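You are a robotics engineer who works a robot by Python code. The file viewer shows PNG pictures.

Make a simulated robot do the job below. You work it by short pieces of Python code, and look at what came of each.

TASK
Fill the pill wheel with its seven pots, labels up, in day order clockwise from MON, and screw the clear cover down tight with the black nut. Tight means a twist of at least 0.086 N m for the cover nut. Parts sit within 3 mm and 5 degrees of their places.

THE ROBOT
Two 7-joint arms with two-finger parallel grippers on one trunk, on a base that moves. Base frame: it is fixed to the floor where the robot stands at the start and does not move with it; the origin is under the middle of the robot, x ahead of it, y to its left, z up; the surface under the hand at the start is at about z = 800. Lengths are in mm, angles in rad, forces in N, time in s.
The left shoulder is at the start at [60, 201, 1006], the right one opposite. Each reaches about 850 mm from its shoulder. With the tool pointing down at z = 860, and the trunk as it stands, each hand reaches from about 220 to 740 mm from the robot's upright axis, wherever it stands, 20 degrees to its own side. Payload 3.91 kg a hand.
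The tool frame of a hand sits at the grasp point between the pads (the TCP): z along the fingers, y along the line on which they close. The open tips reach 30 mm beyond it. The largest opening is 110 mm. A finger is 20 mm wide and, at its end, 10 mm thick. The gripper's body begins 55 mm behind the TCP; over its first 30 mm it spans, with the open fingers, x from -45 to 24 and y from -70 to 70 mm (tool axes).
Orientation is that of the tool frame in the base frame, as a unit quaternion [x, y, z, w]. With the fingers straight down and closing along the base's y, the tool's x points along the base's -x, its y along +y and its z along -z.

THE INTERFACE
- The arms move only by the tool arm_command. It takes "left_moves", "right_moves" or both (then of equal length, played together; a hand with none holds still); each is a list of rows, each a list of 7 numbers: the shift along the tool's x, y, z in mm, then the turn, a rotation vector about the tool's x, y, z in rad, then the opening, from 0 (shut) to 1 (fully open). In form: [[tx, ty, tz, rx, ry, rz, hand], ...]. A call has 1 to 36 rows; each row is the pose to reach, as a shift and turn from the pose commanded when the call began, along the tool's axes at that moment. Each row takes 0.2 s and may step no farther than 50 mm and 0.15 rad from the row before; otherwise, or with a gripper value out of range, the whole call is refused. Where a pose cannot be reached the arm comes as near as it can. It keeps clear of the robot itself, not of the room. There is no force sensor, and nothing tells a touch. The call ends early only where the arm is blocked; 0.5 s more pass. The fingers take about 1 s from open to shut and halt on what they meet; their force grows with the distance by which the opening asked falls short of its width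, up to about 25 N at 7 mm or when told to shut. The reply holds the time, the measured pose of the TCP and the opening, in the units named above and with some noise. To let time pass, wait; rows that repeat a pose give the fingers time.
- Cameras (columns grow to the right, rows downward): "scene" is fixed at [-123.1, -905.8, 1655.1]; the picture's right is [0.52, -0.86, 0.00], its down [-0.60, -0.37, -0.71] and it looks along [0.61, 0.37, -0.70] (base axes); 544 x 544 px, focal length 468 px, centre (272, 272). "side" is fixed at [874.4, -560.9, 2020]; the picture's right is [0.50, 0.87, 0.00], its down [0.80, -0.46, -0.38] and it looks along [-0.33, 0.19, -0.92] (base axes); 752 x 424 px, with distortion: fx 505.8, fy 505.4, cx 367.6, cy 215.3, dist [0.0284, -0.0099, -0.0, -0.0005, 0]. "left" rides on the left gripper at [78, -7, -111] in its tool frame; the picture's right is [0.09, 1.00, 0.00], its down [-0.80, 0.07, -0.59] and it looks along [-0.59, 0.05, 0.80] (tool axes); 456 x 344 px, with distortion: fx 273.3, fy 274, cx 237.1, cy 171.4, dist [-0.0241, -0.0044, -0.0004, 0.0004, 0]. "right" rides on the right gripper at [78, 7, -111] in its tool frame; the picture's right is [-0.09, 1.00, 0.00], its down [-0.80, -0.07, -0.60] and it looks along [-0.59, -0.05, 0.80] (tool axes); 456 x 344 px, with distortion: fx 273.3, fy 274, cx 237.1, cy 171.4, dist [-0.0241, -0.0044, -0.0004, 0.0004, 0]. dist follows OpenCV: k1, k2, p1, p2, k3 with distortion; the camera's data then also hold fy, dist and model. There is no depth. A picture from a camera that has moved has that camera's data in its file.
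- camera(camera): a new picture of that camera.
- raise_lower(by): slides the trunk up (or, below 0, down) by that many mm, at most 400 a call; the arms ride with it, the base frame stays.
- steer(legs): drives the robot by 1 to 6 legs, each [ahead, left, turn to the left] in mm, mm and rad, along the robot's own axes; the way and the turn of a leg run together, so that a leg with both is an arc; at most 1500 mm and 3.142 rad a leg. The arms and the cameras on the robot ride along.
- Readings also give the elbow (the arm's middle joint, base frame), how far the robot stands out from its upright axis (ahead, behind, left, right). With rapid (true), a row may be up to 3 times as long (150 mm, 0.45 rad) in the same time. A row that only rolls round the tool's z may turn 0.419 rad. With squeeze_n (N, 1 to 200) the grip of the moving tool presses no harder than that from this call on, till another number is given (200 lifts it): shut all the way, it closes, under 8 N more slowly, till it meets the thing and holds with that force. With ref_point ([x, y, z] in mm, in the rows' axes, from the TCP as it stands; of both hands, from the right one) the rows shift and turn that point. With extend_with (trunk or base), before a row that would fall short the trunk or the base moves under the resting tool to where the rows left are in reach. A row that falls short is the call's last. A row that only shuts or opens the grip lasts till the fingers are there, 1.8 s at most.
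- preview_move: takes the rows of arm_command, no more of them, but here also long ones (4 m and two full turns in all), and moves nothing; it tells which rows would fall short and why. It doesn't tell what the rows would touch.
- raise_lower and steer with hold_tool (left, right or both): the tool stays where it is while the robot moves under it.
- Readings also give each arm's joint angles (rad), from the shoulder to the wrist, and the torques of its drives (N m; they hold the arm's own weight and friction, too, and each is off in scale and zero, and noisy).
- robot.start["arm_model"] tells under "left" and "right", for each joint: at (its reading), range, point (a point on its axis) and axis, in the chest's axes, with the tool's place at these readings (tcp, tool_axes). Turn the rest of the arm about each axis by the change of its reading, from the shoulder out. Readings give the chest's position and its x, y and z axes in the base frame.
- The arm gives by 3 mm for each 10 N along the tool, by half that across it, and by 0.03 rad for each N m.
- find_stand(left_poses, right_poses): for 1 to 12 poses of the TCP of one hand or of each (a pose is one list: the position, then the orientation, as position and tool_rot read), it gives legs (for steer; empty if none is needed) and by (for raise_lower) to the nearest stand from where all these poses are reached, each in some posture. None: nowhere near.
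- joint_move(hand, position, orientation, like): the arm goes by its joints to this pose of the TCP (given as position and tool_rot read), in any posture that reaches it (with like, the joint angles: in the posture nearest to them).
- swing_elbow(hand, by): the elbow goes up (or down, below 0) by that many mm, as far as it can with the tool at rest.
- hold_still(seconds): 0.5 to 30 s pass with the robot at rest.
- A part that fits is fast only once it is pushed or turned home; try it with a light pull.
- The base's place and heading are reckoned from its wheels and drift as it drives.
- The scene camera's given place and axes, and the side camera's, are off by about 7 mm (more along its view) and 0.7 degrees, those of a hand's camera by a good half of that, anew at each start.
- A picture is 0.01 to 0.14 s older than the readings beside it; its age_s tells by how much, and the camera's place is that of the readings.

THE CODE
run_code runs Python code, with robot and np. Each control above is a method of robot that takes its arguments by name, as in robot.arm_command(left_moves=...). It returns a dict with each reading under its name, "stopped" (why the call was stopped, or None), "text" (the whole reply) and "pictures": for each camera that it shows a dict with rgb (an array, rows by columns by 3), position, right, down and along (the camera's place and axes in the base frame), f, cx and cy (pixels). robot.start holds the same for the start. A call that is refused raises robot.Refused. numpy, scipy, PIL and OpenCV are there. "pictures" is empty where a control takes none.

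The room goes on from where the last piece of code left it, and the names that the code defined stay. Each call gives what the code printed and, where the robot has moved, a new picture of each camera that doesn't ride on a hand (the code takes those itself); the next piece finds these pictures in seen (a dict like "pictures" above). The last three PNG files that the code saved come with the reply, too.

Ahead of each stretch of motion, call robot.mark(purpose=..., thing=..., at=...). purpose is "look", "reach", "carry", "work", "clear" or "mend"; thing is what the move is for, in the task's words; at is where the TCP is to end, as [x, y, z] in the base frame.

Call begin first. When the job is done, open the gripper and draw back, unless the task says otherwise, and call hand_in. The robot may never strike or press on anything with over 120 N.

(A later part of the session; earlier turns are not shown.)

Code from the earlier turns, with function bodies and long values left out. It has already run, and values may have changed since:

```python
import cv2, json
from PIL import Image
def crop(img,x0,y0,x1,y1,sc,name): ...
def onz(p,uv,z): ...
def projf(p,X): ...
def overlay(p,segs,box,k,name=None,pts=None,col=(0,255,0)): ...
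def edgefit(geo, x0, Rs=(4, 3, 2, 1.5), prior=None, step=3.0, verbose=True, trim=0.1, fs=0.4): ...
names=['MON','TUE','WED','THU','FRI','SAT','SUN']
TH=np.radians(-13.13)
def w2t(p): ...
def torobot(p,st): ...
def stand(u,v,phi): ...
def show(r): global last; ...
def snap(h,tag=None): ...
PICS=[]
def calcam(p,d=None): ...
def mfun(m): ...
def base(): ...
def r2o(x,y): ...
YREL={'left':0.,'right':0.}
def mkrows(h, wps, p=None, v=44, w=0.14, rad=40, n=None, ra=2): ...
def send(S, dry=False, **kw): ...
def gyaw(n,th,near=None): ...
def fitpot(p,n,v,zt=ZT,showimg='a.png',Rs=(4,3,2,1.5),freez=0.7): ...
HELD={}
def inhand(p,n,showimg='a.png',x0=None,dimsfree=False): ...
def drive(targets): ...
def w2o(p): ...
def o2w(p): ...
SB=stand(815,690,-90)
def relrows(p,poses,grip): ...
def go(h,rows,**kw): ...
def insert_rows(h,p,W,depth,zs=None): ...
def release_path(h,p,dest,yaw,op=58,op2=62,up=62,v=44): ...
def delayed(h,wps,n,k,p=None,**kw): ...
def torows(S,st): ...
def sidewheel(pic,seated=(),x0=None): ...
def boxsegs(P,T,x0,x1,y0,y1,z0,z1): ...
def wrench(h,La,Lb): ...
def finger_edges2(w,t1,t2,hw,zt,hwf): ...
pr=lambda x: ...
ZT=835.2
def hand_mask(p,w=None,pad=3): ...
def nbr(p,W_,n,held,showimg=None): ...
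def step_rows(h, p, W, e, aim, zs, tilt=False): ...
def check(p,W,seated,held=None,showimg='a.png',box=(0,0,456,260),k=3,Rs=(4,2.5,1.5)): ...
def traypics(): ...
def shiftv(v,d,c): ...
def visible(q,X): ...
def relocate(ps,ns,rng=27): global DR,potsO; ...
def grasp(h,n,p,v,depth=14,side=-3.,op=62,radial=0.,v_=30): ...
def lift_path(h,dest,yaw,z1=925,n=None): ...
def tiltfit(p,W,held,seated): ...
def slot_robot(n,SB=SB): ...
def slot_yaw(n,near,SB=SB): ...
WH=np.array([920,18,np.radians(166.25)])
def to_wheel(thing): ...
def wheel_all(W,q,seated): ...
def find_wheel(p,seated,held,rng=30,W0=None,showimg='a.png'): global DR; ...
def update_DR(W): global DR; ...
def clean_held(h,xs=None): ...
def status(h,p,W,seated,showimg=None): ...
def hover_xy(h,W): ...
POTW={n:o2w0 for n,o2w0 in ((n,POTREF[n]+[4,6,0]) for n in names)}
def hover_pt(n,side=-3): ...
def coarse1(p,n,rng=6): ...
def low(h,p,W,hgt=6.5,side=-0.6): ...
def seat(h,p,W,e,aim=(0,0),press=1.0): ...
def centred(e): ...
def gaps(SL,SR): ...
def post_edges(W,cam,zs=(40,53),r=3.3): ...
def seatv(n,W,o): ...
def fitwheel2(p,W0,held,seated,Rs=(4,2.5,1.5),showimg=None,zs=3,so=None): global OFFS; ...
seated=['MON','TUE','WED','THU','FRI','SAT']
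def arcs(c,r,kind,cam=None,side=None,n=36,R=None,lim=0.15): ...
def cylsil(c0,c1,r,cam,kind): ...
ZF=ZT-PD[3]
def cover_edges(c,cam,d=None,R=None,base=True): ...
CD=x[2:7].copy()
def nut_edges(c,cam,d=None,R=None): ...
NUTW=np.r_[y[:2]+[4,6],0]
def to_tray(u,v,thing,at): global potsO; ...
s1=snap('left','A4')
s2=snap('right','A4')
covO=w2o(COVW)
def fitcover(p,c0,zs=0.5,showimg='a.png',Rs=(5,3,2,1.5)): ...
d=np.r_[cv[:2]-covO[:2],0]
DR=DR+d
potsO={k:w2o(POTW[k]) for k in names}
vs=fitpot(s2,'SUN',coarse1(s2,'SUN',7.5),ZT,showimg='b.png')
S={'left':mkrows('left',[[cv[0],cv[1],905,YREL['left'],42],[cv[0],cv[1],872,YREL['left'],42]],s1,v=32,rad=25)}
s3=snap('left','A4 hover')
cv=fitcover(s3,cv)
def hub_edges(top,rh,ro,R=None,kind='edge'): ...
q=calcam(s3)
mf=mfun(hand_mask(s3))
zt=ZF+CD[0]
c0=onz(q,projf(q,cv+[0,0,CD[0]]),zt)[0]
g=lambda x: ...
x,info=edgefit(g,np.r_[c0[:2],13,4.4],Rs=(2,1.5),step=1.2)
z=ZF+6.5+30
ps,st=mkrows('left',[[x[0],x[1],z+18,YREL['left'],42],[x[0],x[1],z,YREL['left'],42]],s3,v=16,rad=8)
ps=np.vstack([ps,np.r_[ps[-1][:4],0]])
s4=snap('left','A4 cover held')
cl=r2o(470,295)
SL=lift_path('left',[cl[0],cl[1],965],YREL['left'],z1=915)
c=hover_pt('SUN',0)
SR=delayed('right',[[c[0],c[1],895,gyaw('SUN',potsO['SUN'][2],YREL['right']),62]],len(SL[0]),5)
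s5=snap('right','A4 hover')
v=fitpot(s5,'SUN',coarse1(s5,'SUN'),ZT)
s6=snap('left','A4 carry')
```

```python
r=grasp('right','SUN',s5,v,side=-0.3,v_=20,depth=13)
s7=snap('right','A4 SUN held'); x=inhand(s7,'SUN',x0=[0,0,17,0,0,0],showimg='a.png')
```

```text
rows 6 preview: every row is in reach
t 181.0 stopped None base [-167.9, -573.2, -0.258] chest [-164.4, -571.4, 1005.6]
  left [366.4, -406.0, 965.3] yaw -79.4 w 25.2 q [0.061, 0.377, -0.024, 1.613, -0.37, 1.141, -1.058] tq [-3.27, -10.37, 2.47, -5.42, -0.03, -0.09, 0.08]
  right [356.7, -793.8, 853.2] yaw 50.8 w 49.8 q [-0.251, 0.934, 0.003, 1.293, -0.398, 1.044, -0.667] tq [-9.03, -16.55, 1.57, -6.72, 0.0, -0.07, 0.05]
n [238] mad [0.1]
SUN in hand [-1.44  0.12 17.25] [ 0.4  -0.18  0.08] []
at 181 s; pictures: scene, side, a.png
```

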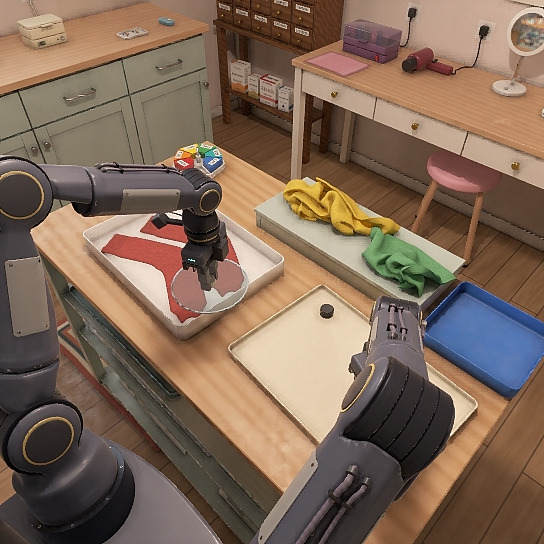

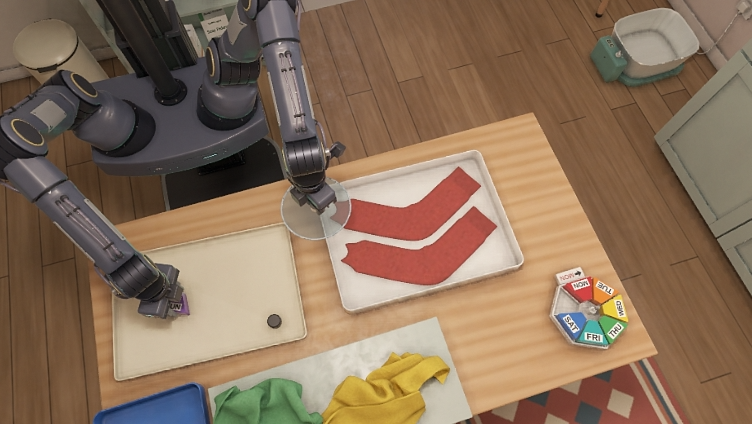

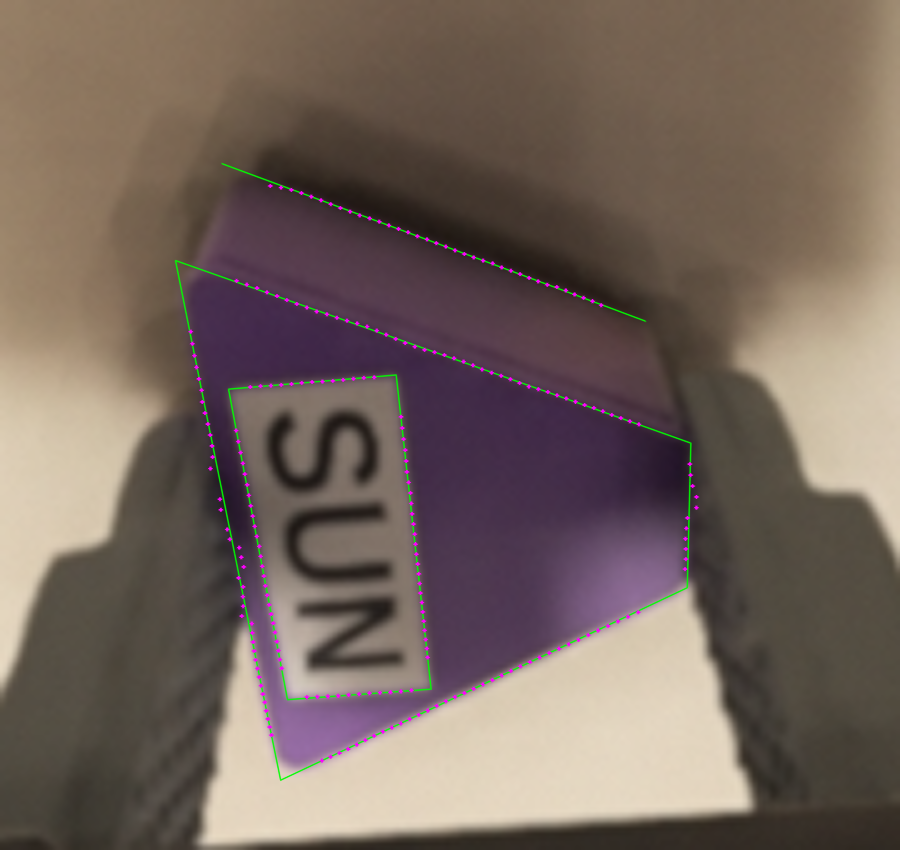

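```python
import inspect
sr=slot_robot('SUN'); print(sr, np.degrees(slot_yaw('SUN',0.9)))
print('base',base(),'table',w2t(o2w(base())),np.degrees(o2w(base())[2]-TH))
print('right robot-frame',torobot(np.r_[last['right_position'][:2],0],base()))
SR=lift_path('right',[*r2o(sr[0],sr[1]),960],slot_yaw('SUN',0.9),z1=920)
print(SR[0].round(1))
send({'right':SR},dry=True)
```

```text
[502.32  45.19  -0.68] 50.808571428571476
base [-164.4  -571.4    -0.26] table [  11.56 -619.51] -0.4876871868071819
right robot-frame [560.64 -81.77   0.26]
[[ 356.7 -793.8  863.2    1.1    0. ]
 [ 356.6 -793.4  883.2    1.1    0. ]
 [ 354.9 -783.6  911.2    1.1    0. ]
 [ 349.3 -751.   932.4    1.1    0. ]
 [ 342.7 -713.1  943.5    1.     0. ]
 [ 337.7 -684.6  951.7    0.9    0. ]
 [ 334.4 -665.6  957.2    0.9    0. ]
 [ 332.8 -656.1  960.     0.9    0. ]]
rows 8 preview: every row is in reach
at 181 s; pictures: scene, side
```

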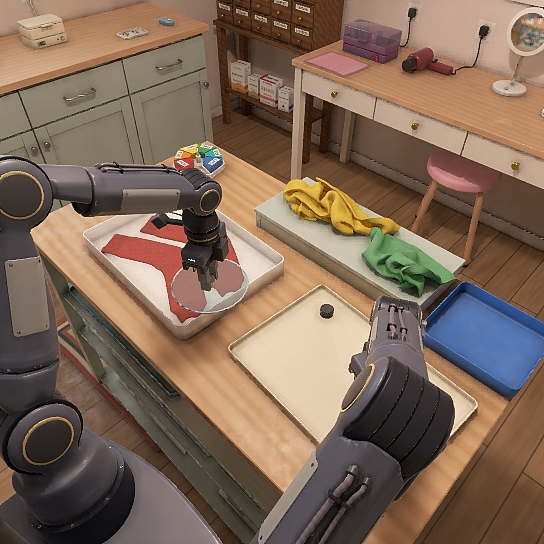

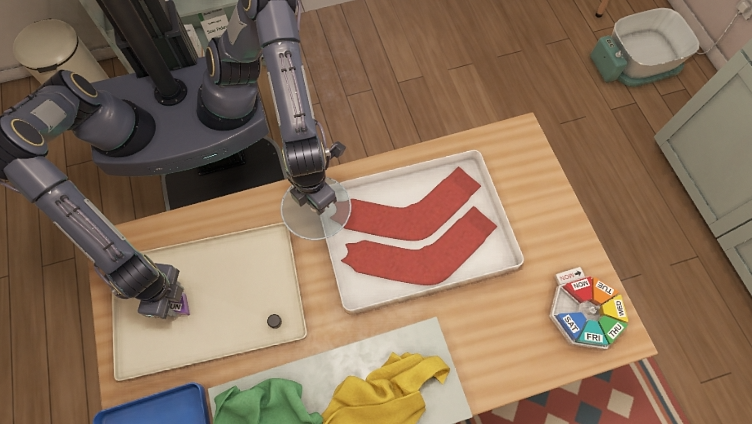

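```python
m=w2o(WH)
robot.mark(purpose='carry',thing='SUN pot to the pill wheel',at=[float(m[0]),float(m[1]),960.])
send({'right':SR})
s8=snap('right','SUN lifted')
y8=inhand(s8,'SUN',showimg='a.png',x0=HELD['right'][1])
print(y8,HELD['right'])
```

```text
rows 8 preview: every row is in reach
t 183.1 stopped None base [-167.9, -573.2, -0.258] chest [-164.5, -570.3, 1006.2]
  left [366.5, -405.7, 965.2] yaw -79.4 w 25.2 q [0.061, 0.377, -0.024, 1.613, -0.37, 1.141, -1.058] tq [-3.1, -9.96, 2.41, -4.9, -0.05, -0.01, 0.03]
  right [332.0, -657.5, 959.5] yaw 36.0 w 49.8 q [-0.572, 0.855, 0.0, 1.236, -0.309, 1.258, -0.188] tq [-6.76, -14.87, 1.64, -7.94, 0.07, -0.06, -0.01]
n [239] mad [0.1]
SUN in hand [-1.64  0.1  17.59] [ 0.44 -0.37  0.14] []
[-1.64  0.1  17.59  0.01 -0.01  0.  ] ('SUN', array([-1.64,  0.1 , 17.59,  0.01, -0.01,  0.  ]))
at 183 s; pictures: scene, side, a.png
```

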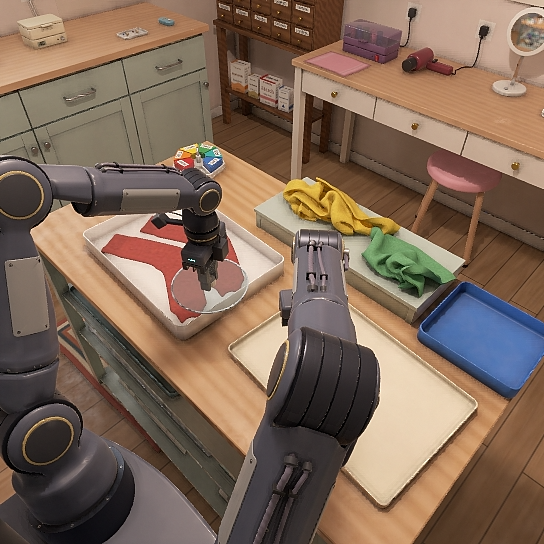

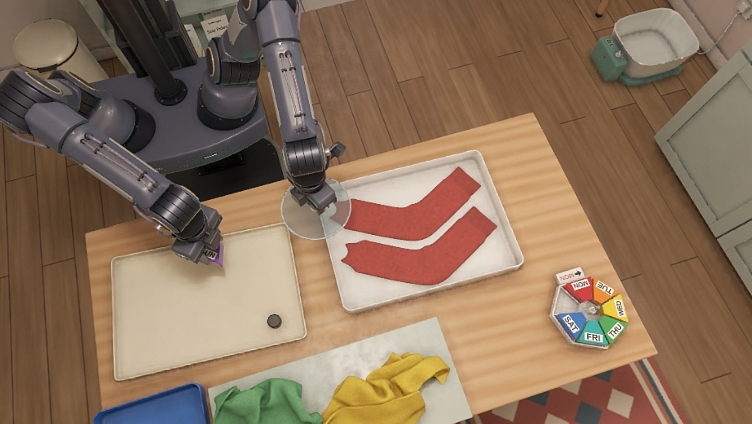

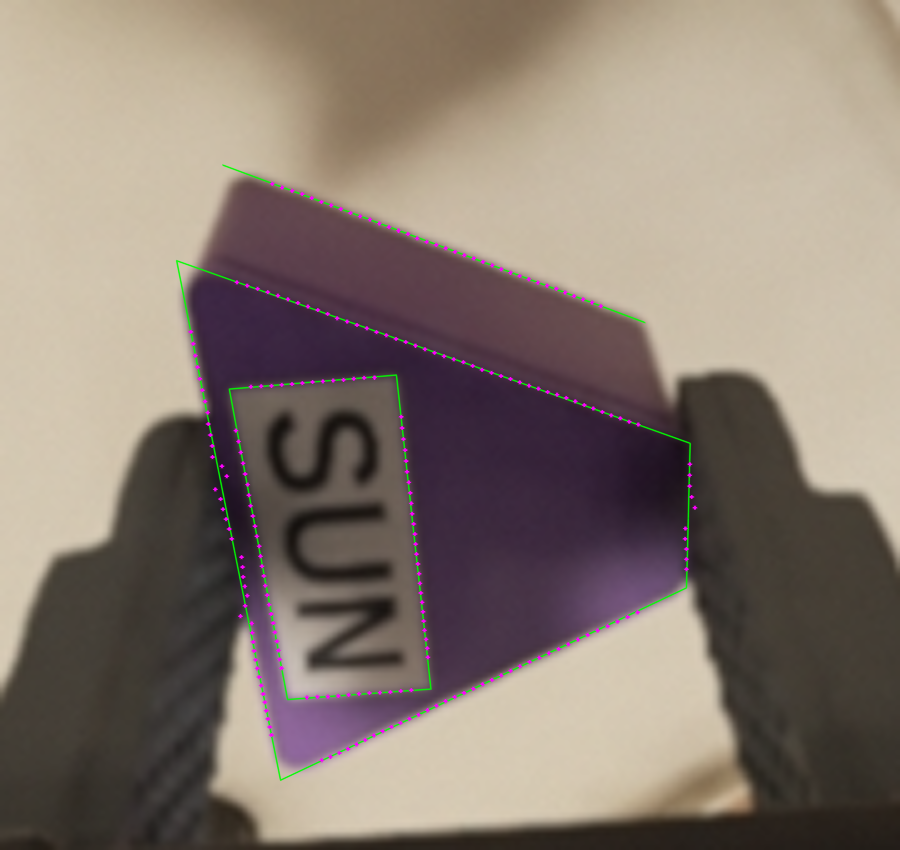

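```python
def to_wheel2(thing,S=None):
    S=SB if S is None else S
    m=w2o(WH)
    robot.mark(purpose='carry',thing=thing,at=[float(m[0]),float(m[1]),960.])
    r=drive([w2o(stand(-41,342,0)),w2o(stand(329,712,-90))])
    print('corner',w2t(o2w(base())),np.degrees(o2w(base())[2]-TH).round(1))
    if r['stopped'] is None: drive([w2o(S)])
    print('aim',w2t(S),'got',w2t(o2w(base())),np.degrees(o2w(base())[2]-TH).round(1))
to_wheel2('SUN pot and clear cover to the pill wheel')
t1=snap('right','at wheel SUN'); t1l=snap('left','at wheel cover')
from PIL import Image
Image.fromarray(np.hstack([t1['rgb'],t1l['rgb']])).resize((1824,688),Image.LANCZOS).save('b.png')
```

```text
[[-56.28 960.24   0.01]
 [  0.   581.19  -1.57]]
t 192.0 stopped None base [483.5, 641.6, -1.863] chest [483.2, 637.7, 1006.1]
  left [631.0, 103.5, 965.9] yaw -171.3 w 25.2 q [0.059, 0.377, -0.024, 1.613, -0.372, 1.141, -1.056] tq [-2.56, -10.08, 2.14, -5.2, 0.01, -0.17, 0.0]
  right [380.3, 144.2, 959.7] yaw -55.8 w 49.8 q [-0.571, 0.855, 0.0, 1.236, -0.309, 1.258, -0.192] tq [-8.13, -14.26, 1.31, -8.19, 0.02, 0.07, 0.08]
corner [339.83 712.24] -92.4
[[ 12.48 475.56   0.04]]
t 195.2 stopped None base [941.4, 501.2, -1.825] chest [942.8, 498.0, 1005.6]
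  left [1110.2, -29.7, 964.9] yaw -169.1 w 25.2 q [0.061, 0.377, -0.024, 1.613, -0.37, 1.141, -1.058] tq [-3.02, -10.34, 2.26, -5.34, 0.04, -0.15, -0.04]
  right [859.7, 2.0, 960.9] yaw -53.6 w 49.8 q [-0.572, 0.855, 0.0, 1.234, -0.309, 1.26, -0.19] tq [-7.77, -14.7, 1.36, -8.01, -0.02, 0.02, 0.03]
aim [815. 690.] got [819.71 690.61] -90.3
at 195 s; pictures: scene, side, b.png
```

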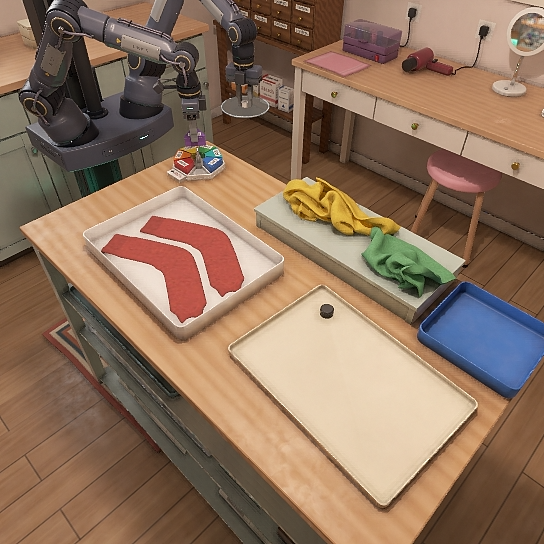

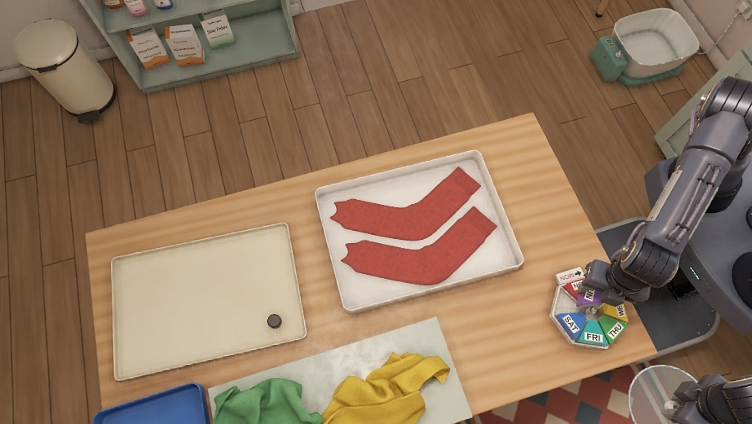

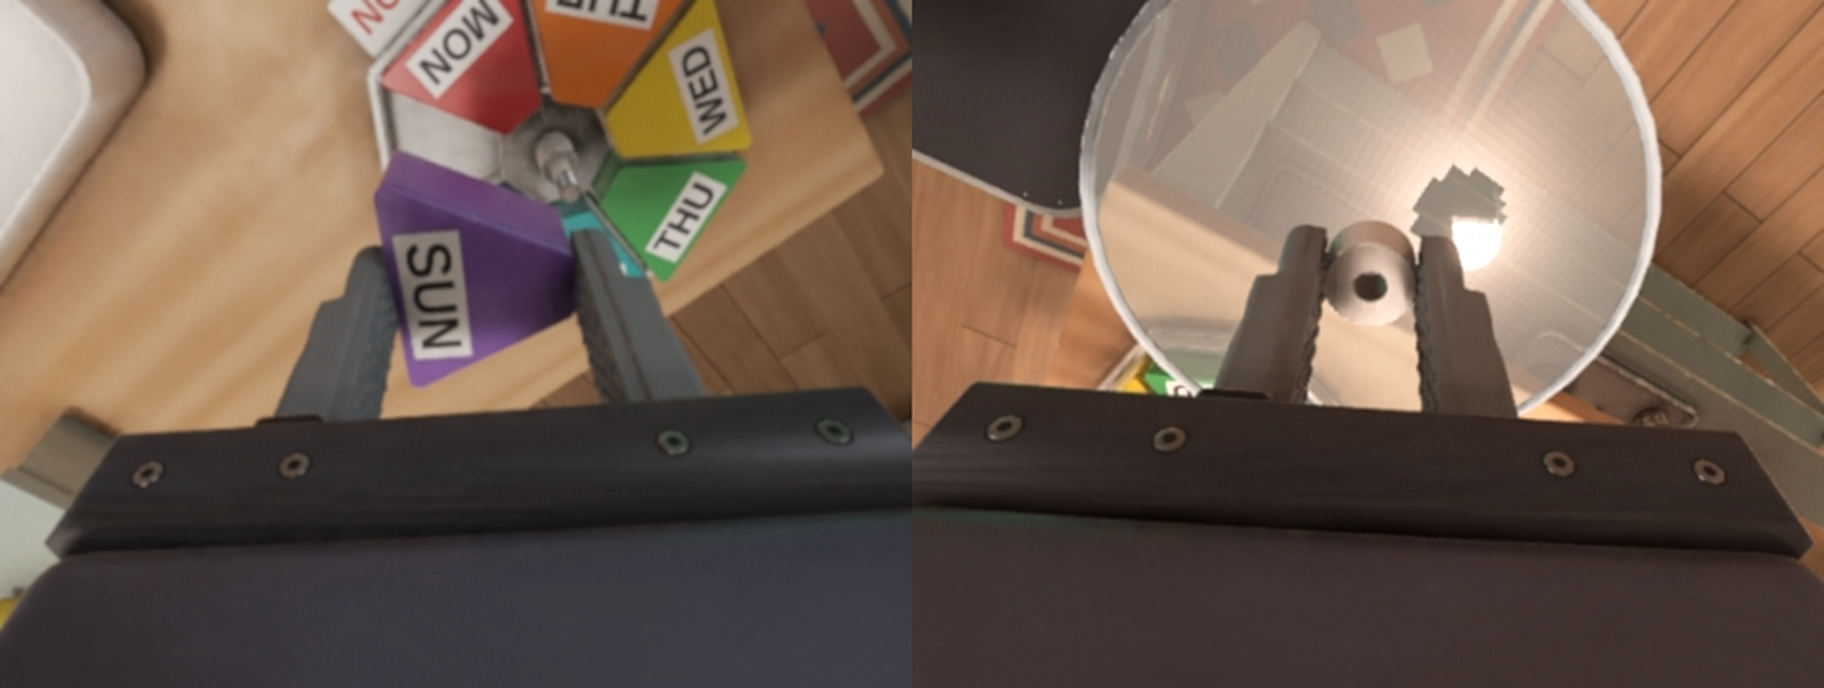

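```python
y9=inhand(t1,'SUN',showimg=None,x0=HELD['right'][1])
t1b=snap('right','at wheel SUN b'); y9b=inhand(t1b,'SUN',showimg=None,x0=HELD['right'][1])
clean_held('right',[y8,y9,y9b])
W=find_wheel(t1,seated,HELD['right'])
Wb=fitwheel2(t1b,W,HELD['right'],seated,Rs=(2,1.5))
print(W,Wb, t1['P'],t1b['P'],last['right_position'])
```

```text
n [237] mad [0.17]
SUN in hand [-1.65  0.09 17.38] [ 0.23 -0.17  0.12] []
n [238] mad [0.17]
SUN in hand [-1.64  0.1  17.38] [ 0.26 -0.17  0.14] []
('SUN', array([-1.71,  0.05, 17.45,  0.  ,  0.  ,  0.  ]))
wheel [886.94  20.63] 163.91 818.2 n [35, 300] mad [0.23, 0.19] {'MON': [-0.2, -0.7], 'TUE': [0.4, -0.9], 'WED': [-0.4, -0.6], 'THU': [0.2, -0.3], 'FRI': [-0.3, 0.1], 'SAT': [0.7, 0.3]}
wheel [886.96  20.72] 163.97 818.4 n [21, 299] mad [0.15, 0.15] {'MON': [-0.3, -0.7], 'TUE': [0.4, -1.0], 'WED': [-0.6, -0.4], 'THU': [0.0, -0.3], 'FRI': [-0.3, 0.1], 'SAT': [0.7, 0.3]}
coarse (np.float64(-9.0), np.float64(-9.0)) shift [-10.91  -9.77] -1.08
wheel [886.98  20.71] 163.99 818.4 n [21, 299] mad [0.13, 0.16] {'MON': [-0.2, -0.7], 'TUE': [0.4, -1.0], 'WED': [-0.6, -0.4], 'THU': [0.0, -0.3], 'FRI': [-0.3, 0.1], 'SAT': [0.7, 0.3]}
[886.96  20.72   2.86 818.39] [886.98  20.71   2.86 818.39] [858.05   3.06 960.25] [858.05   3.06 960.25] [859.7, 2.0, 960.9]
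at 195 s; pictures: a.png
```

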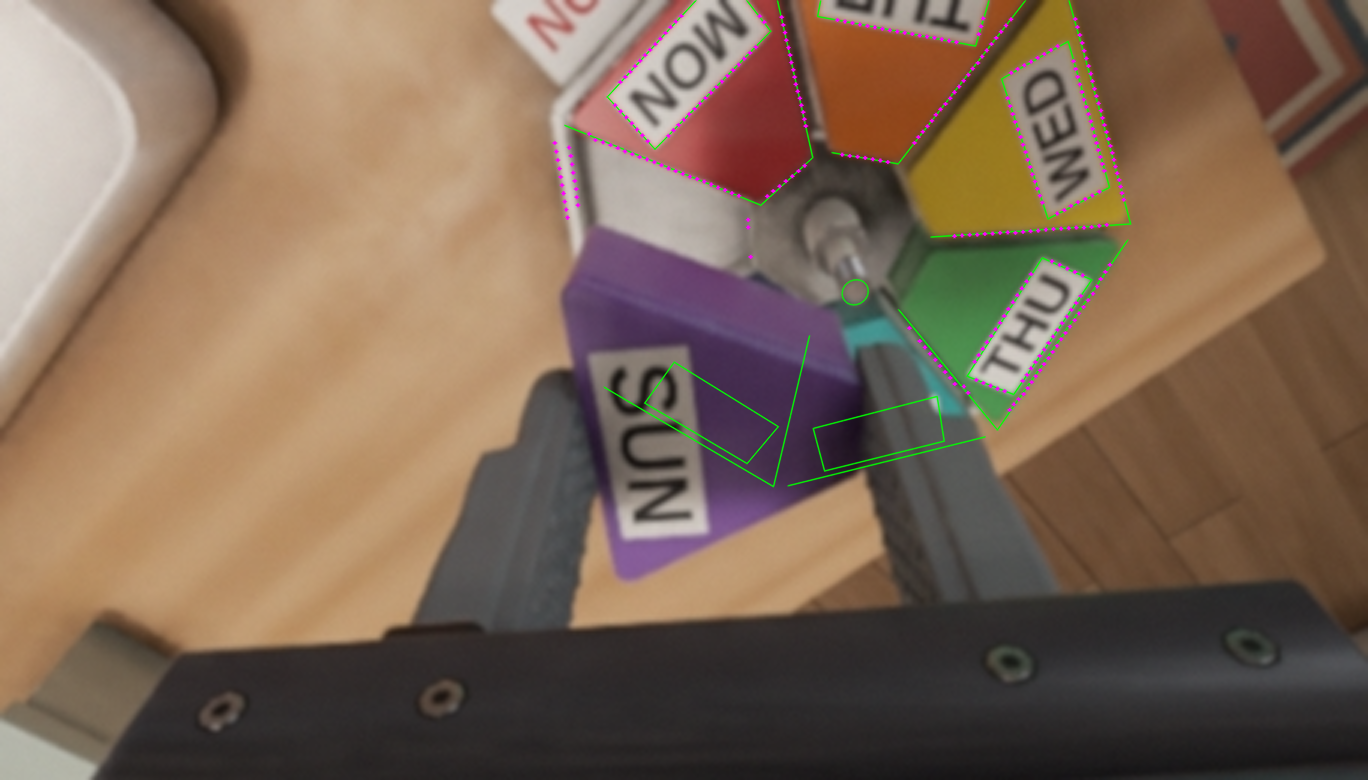

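```python
update_DR(W)
low('right',t1,W,hgt=7,side=0.2)
t2=snap('right','SUN low')
W2,e2=status('right',t2,W,seated,'a.png')
```

```text
DR [-33.02  39.31] -2.28 stand [818.87 701.48] -89.2
6 [ -0.53 -16.44  83.55  -0.1    0.03   0.87   0.  ]
t 196.6 stopped None base [941.3, 501.2, -1.825] chest [942.5, 498.0, 1005.6]
  left [1109.7, -29.6, 965.0] yaw -169.1 w 25.2 q [0.061, 0.377, -0.024, 1.613, -0.37, 1.141, -1.058] tq [-3.33, -10.09, 2.34, -5.59, -0.08, -0.02, 0.07]
  right [845.5, -7.8, 876.2] yaw -54.8 w 49.8 q [-0.511, 0.967, -0.023, 1.3, -0.33, 1.072, -0.187] tq [-7.81, -15.48, 1.27, -6.9, -0.01, -0.11, 0.05]
wheel [886.75  20.61] 163.83 817.8 n [0, 422] mad [0.2] {'MON': [-0.2, -0.7], 'TUE': [0.4, -0.9], 'WED': [-0.4, -0.6], 'THU': [0.2, -0.3], 'FRI': [-0.3, 0.1], 'SAT': [0.7, 0.3]}
wheel [886.52  20.77] 163.9 818.3 n [0, 423] mad [0.15] {'MON': [-0.4, -0.7], 'TUE': [0.3, -1.2], 'WED': [-0.7, -0.5], 'THU': [-0.1, -0.2], 'FRI': [-0.3, 0.1], 'SAT': [0.4, 0.3]}
pot bottom vs pocket: outward -0.23, sideways -1.27, height 6.90; turn [-0.28  0.   -0.13]
    MON inner corner in tool [10.88 28.06 35.67]
    SAT inner corner in tool [-16.99  27.29  35.53]
at 197 s; pictures: scene, side, a.png
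```

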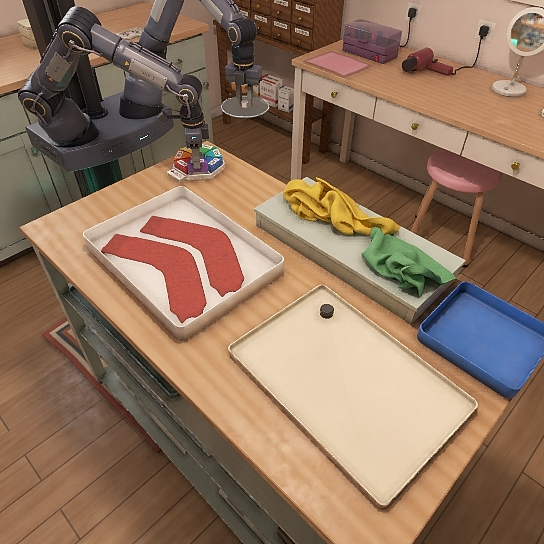

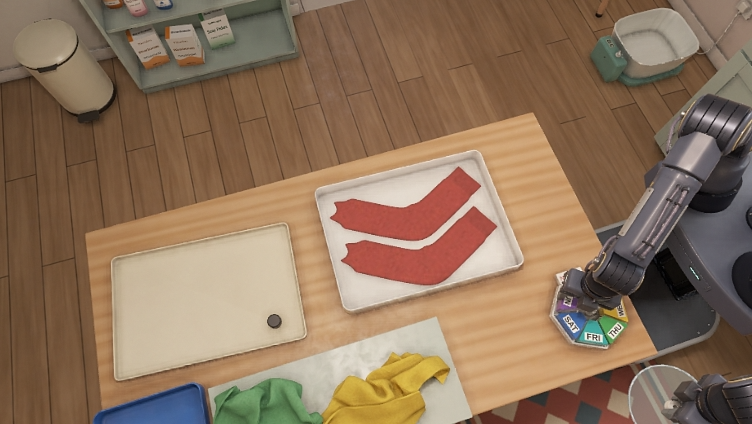

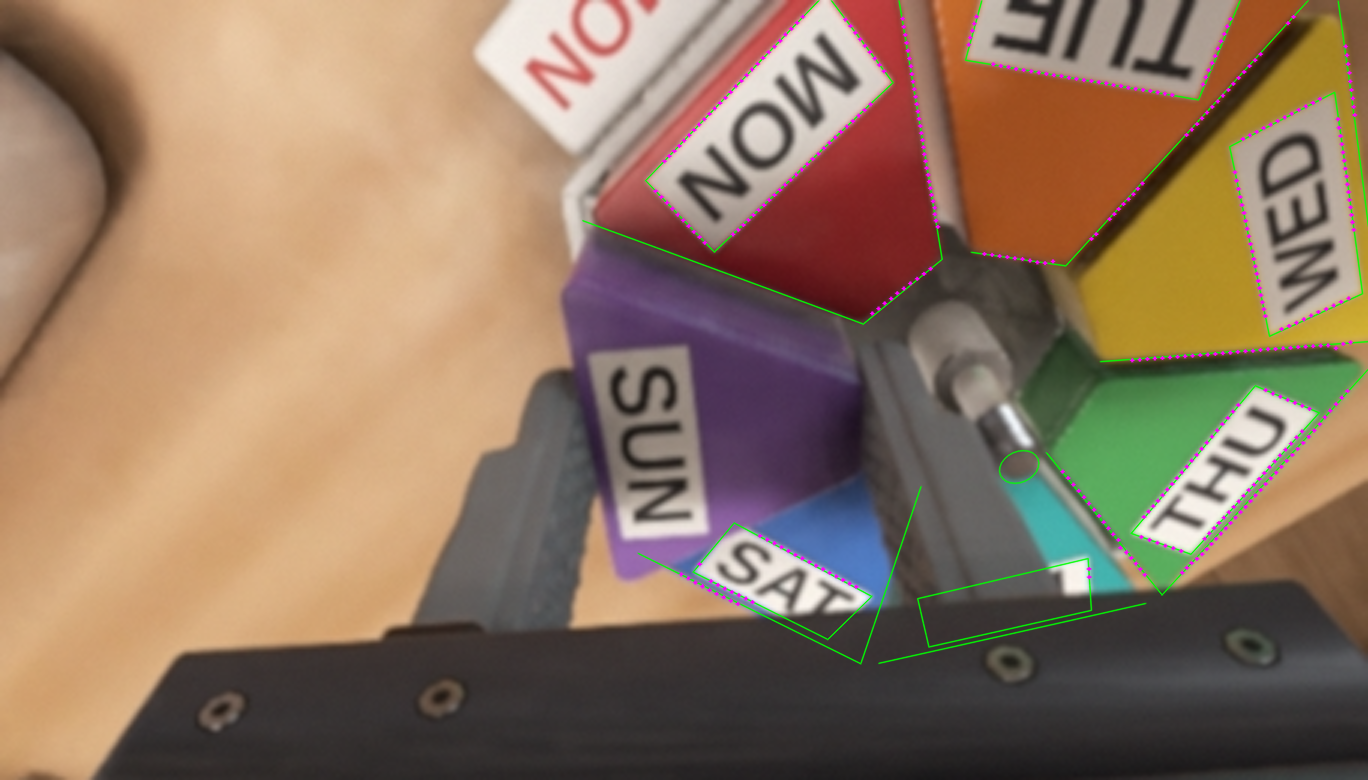

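```python
seat('right',t2,W2,e2,aim=(0,0.3))
t3=snap('right','SUN seated')
y=inhand(t3,'SUN',showimg=None,x0=HELD['right'][1])
W3,e3=status('right',t3,W2,seated,'a.png')
```

```text
t 198.1 stopped None base [941.4, 501.2, -1.825] chest [942.7, 498.3, 1005.6]
  left [1109.9, -29.5, 965.1] yaw -169.1 w 25.2 q [0.061, 0.377, -0.024, 1.611, -0.37, 1.141, -1.058] tq [-3.4, -9.76, 2.31, -5.2, -0.05, -0.05, -0.02]
  right [846.0, -8.8, 857.7] yaw -54.4 w 49.8 q [-0.499, 1.004, -0.024, 1.299, -0.333, 1.033, -0.19] tq [-6.11, -15.17, 0.34, -7.66, -0.41, -0.46, 0.15]
(array([ 2.46,  3.71, -1.9 ]), array([ 0.19, -0.26, -0.1 ]))
n [164] mad [0.16]
SUN in hand [ 0.01  0.32 16.25] [ 0.58 -1.58 -0.15] []
wheel [888.19  21.01] 163.88 818.0 n [0, 305] mad [0.16] {'MON': [-0.2, -0.7], 'TUE': [0.5, -0.9], 'WED': [-0.4, -0.6], 'THU': [0.2, -0.3], 'FRI': [-0.3, 0.1], 'SAT': [0.7, 0.3]}
wheel [888.17  21.09] 163.95 818.1 n [0, 303] mad [0.1] {'MON': [-0.2, -0.7], 'TUE': [0.4, -0.9], 'WED': [-0.6, -0.7], 'THU': [0.1, -0.2], 'FRI': [-0.3, 0.1], 'SAT': [0.5, 0.3]}
pot bottom vs pocket: outward 0.54, sideways 0.43, height -11.19; turn [ 1.46 -0.38  0.31]
    MON inner corner in tool [13.36 28.88 16.43]
    SAT inner corner in tool [-14.72  28.05  16.37]
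at 198 s; pictures: scene, side, a.png
```

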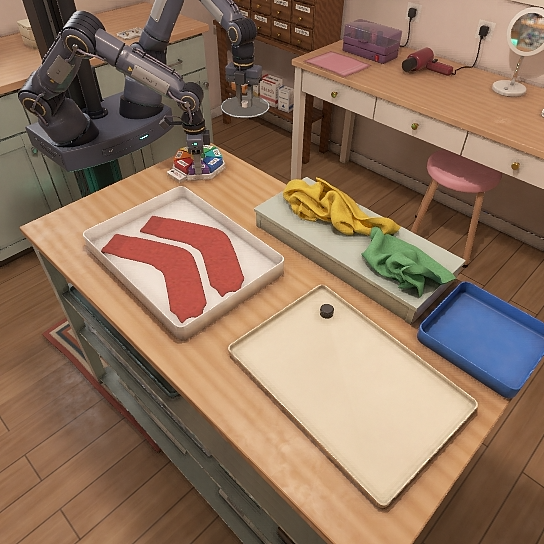

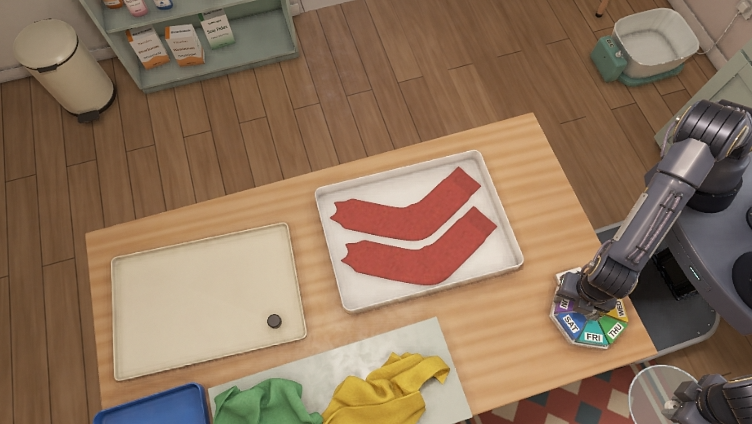

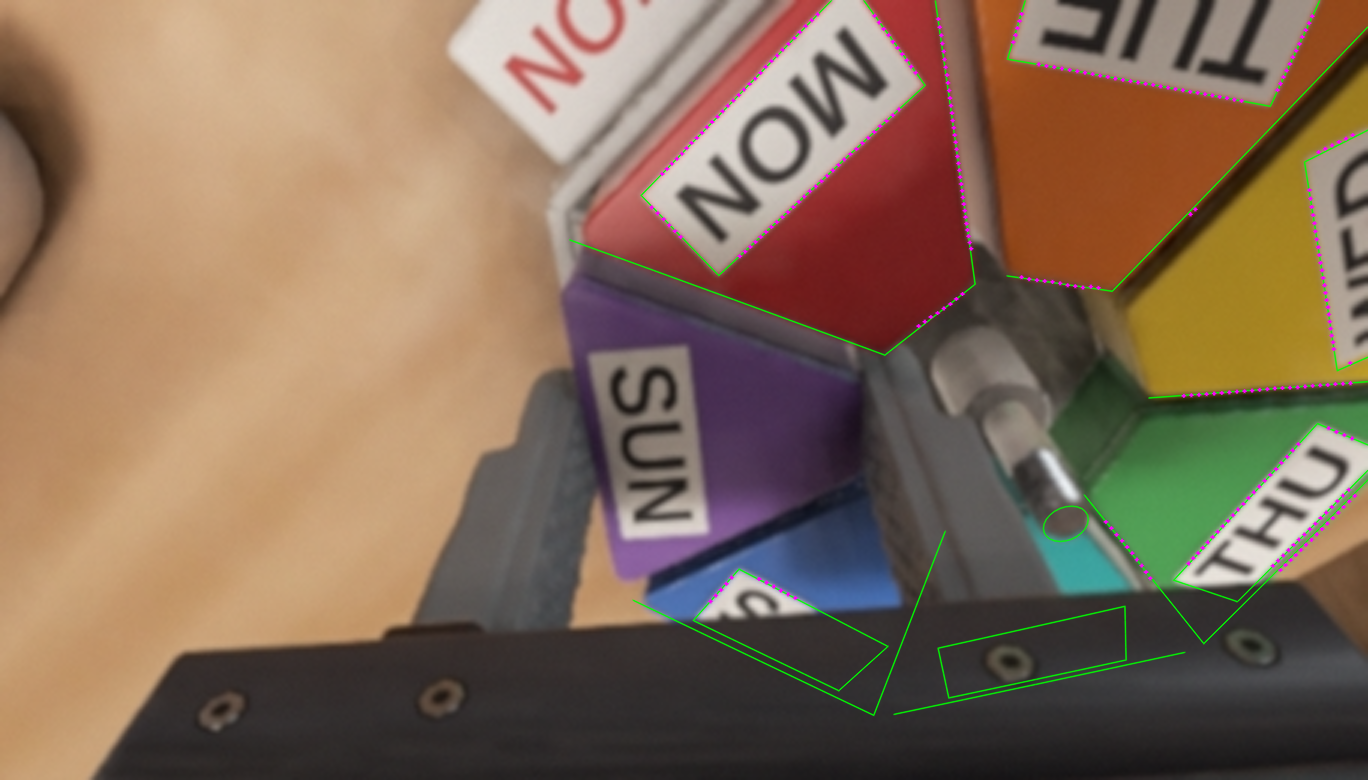

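```python
HELD['right']=('SUN',np.array([-1.71,0.05,17.45,0,0,0]))
W3,e3=status('right',t3,W2,seated,None)
print([ (i,p['hand'],p['tag']) for i,p in enumerate(PICS)])
def cropa(img,x0,y0,x1,y1,k): return np.array(Image.fromarray(img[y0:y1,x0:x1]).resize(((x1-x0)*k,(y1-y0)*k),Image.BICUBIC))
Image.fromarray(np.hstack([cropa(p['rgb'],190,95,275,180,7) for p in (s4,s6,t1l)])).save('a.png')
Image.fromarray(cropa(t1l['rgb'],60,0,400,230,4)).save('b.png')
```

```text
wheel [888.19  21.01] 163.88 818.0 n [2, 306] mad [0.17, 0.16] {'MON': [-0.2, -0.7], 'TUE': [0.5, -0.9], 'WED': [-0.4, -0.6], 'THU': [0.2, -0.3], 'FRI': [-0.3, 0.1], 'SAT': [0.7, 0.3]}
wheel [888.2  21.1] 163.94 818.1 n [2, 304] mad [0.15, 0.1] {'MON': [-0.2, -0.7], 'TUE': [0.4, -0.9], 'WED': [-0.6, -0.7], 'THU': [0.1, -0.2], 'FRI': [-0.3, 0.1], 'SAT': [0.5, 0.3]}
pot bottom vs pocket: outward 0.50, sideways 1.20, height -12.38; turn [-0.13  0.2   0.16]
    MON inner corner in tool [13.36 28.88 16.45]
    SAT inner corner in tool [-14.73  28.06  16.39]
[(0, 'left', 'A1'), (1, 'right', 'A1'), (2, 'right', 'A1'), (3, 'left', 'A1'), (4, 'right', 'A1 MON held'), (5, 'left', 'A1'), (6, 'right', 'A1 carry'), (7, 'right', 'A1 carry'), (8, 'right', 'A1 carry'), (9, 'left', 'A1'), (10, 'left', 'A1 TUE held'), (11, 'right', 'A1 carry'), (12, 'left', 'A1 carry'), (13, 'right', 'A1 carry'), (14, 'left', 'B1'), (15, 'right', 'B1'), (16, 'right', 'B1 hover'), (17, 'left', 'B1'), (18, 'right', 'B1 low'), (19, 'right', 'B1 in'), (20, 'left', 'B1 hover'), (21, 'left', 'B1 low'), (22, 'left', 'B1 enter'), (23, 'left', 'B1 relieved'), (24, 'right', 'B1 aside'), (25, 'left', 'B1 free'), (26, 'left', 'B1 step'), (27, 'left', 'B1 in'), (28, 'left', 'B1 after'), (29, 'left', 'A'), (30, 'right', 'A'), (31, 'right', 'A2 THU held'), (32,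 'left', 'A2 hover'), (33, 'right', 'A2 carry'), (34, 'left', 'A2 WED held'), (35, 'left', 'A2 carry'), (36, 'right', 'A2 carry'), (37, 'left', 'B2'), (38, 'right', 'B2'), (39, 'left', 'B2 low'), (40, 'left', 'B2 in'), (41, 'right', 'B2 hover'), (42, 'right', 'B2 low'), (43, 'right', 'B2 in'), (44, 'left', 'B2 after'), (45, 'right', 'B2 after'), (46, 'left', 'A3'), (47, 'right', 'A3'), (48, 'left', 'A3 hover'), (49, 'left', 'A3 SAT held'), (50, 'right', 'A3 hover'), (51, 'left', 'A3 carry'), (52, 'right', 'A3 FRI held'), (53, 'right', 'A3 carry'), (54, 'right', 'B3'), (55, 'left', 'B3'), (56, 'right', 'B3 low'), (57, 'right', 'B3 low2'), (58, 'right', 'B3 in'), (59, 'left', 'B3 hover'), (60, 'left', 'B3 low'), (61, 'left', 'B3 in'), (62, 'left', 'B3 after'), (63, 'left', 'A4'), (64, 'right', 'A4'), (65, 'left', 'A4 hover'), (66, 'left', 'A4 cover held'), (67, 'right', 'A4 hover'), (68, 'left', 'A4 carry'), (69, 'right', 'A4 SUN held'), (70, 'right', 'SUN lifted'), (71, 'right', 'at wheel SUN'), (72, 'left', 'at wheel cover'), (73, 'right', 'at wheel SUN b'), (74, 'right', 'SUN low'), (75, 'right', 'SUN seated')]
at 198 s; pictures: a.png, b.png
```

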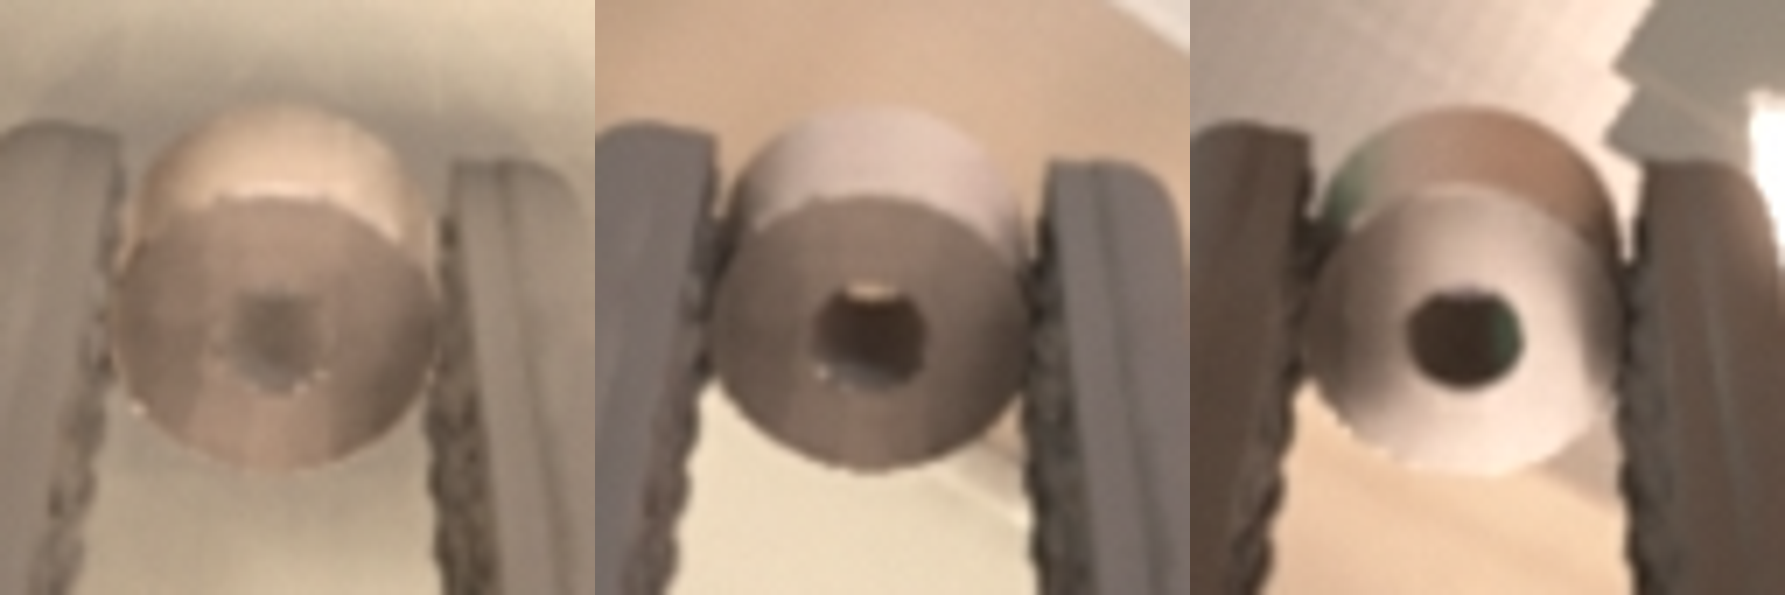

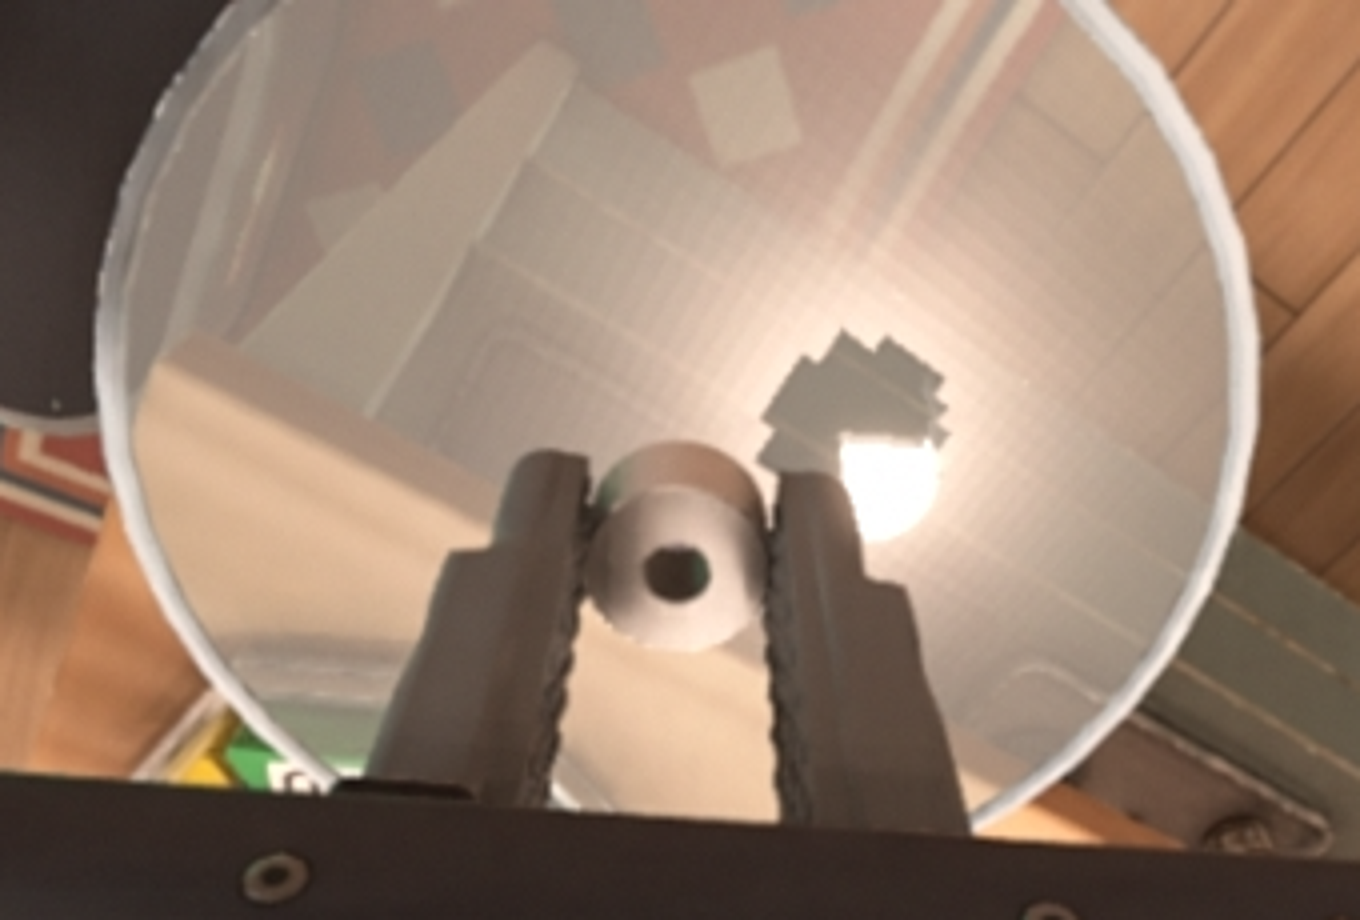

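```python
def undist(p,k=3):
    K=np.array([[273.3,0,237.1],[0,274,171.4],[0,0,1]]); K2=K.copy(); K2[:2]*=k; K2[:2,2]+=(k-1)/2
    m1,m2=cv2.initUndistortRectifyMap(K,np.array([-0.0241,-0.0044,-0.0004,0.0004,0]),None,K2,(456*k,240*k),cv2.CV_32FC1)
    return cv2.remap(p['rgb'],m1,m2,cv2.INTER_CUBIC)
Image.fromarray(undist(s6,4)).save('a.png')
for i in (10,34,49,4,31,52,69):
    p=PICS[i]; n=p['tag'].split()[1]; keep=dict(HELD)
    y=inhand(p,n,showimg=None); HELD.update(keep); print(p['hand'],p['tag'],'pose z -ZT',(p['P'][2]-ZT).round(2),'reading',(p['rd'][0][2]-ZT).round(2),'fit',y[2].round(2),'w',p['w_'])
print(s4['P'],s4['rd'][0],s4['w_'])
```

```text
n [254] mad [0.13]
TUE in hand [ 1.54  0.11 10.68] [ 0.31 -0.06 -0.09] []
left A1 TUE held pose z -ZT 10.98 reading 11.6 fit 10.68 w 49.7
n [143] mad [0.31]
WED in hand [-1.13 -0.13 16.22] [ 0.35  2.64 -0.44] []
left A2 WED held pose z -ZT 16.24 reading 17.8 fit 16.22 w 49.8
n [250] mad [0.17]
SAT in hand [ 2.03 -0.19 16.96] [-0.04 -0.06  0.25] []
left A3 SAT held pose z -ZT 17.0 reading 16.9 fit 16.96 w 49.3
n [247] mad [0.19]
MON in hand [ 3.36 -0.1  12.12] [ 0.05  0.06 -0.58] []
right A1 MON held pose z -ZT 12.31 reading 13.5 fit 12.12 w 49.5
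n [229] mad [0.11]
THU in hand [-1.11  0.12 16.08] [ 0.45 -0.11  0.11] []
right A2 THU held pose z -ZT 16.19 reading 17.2 fit 16.08 w 49.7
n [233] mad [0.15]
FRI in hand [-3.39  0.06 16.04] [ 0.06 -0.27 -0.07] []
right A3 FRI held pose z -ZT 18.52 reading 15.7 fit 16.04 w 49.7
n [238] mad [0.1]
SUN in hand [-1.44  0.12 17.25] [ 0.4  -0.18  0.08] []
right A4 SUN held pose z -ZT 18.11 reading 18.0 fit 17.25 w 49.8
[ 374.91 -611.35  837.66] [ 373.5 -611.8  837.2] 25.2
at 198 s; pictures: a.png
```

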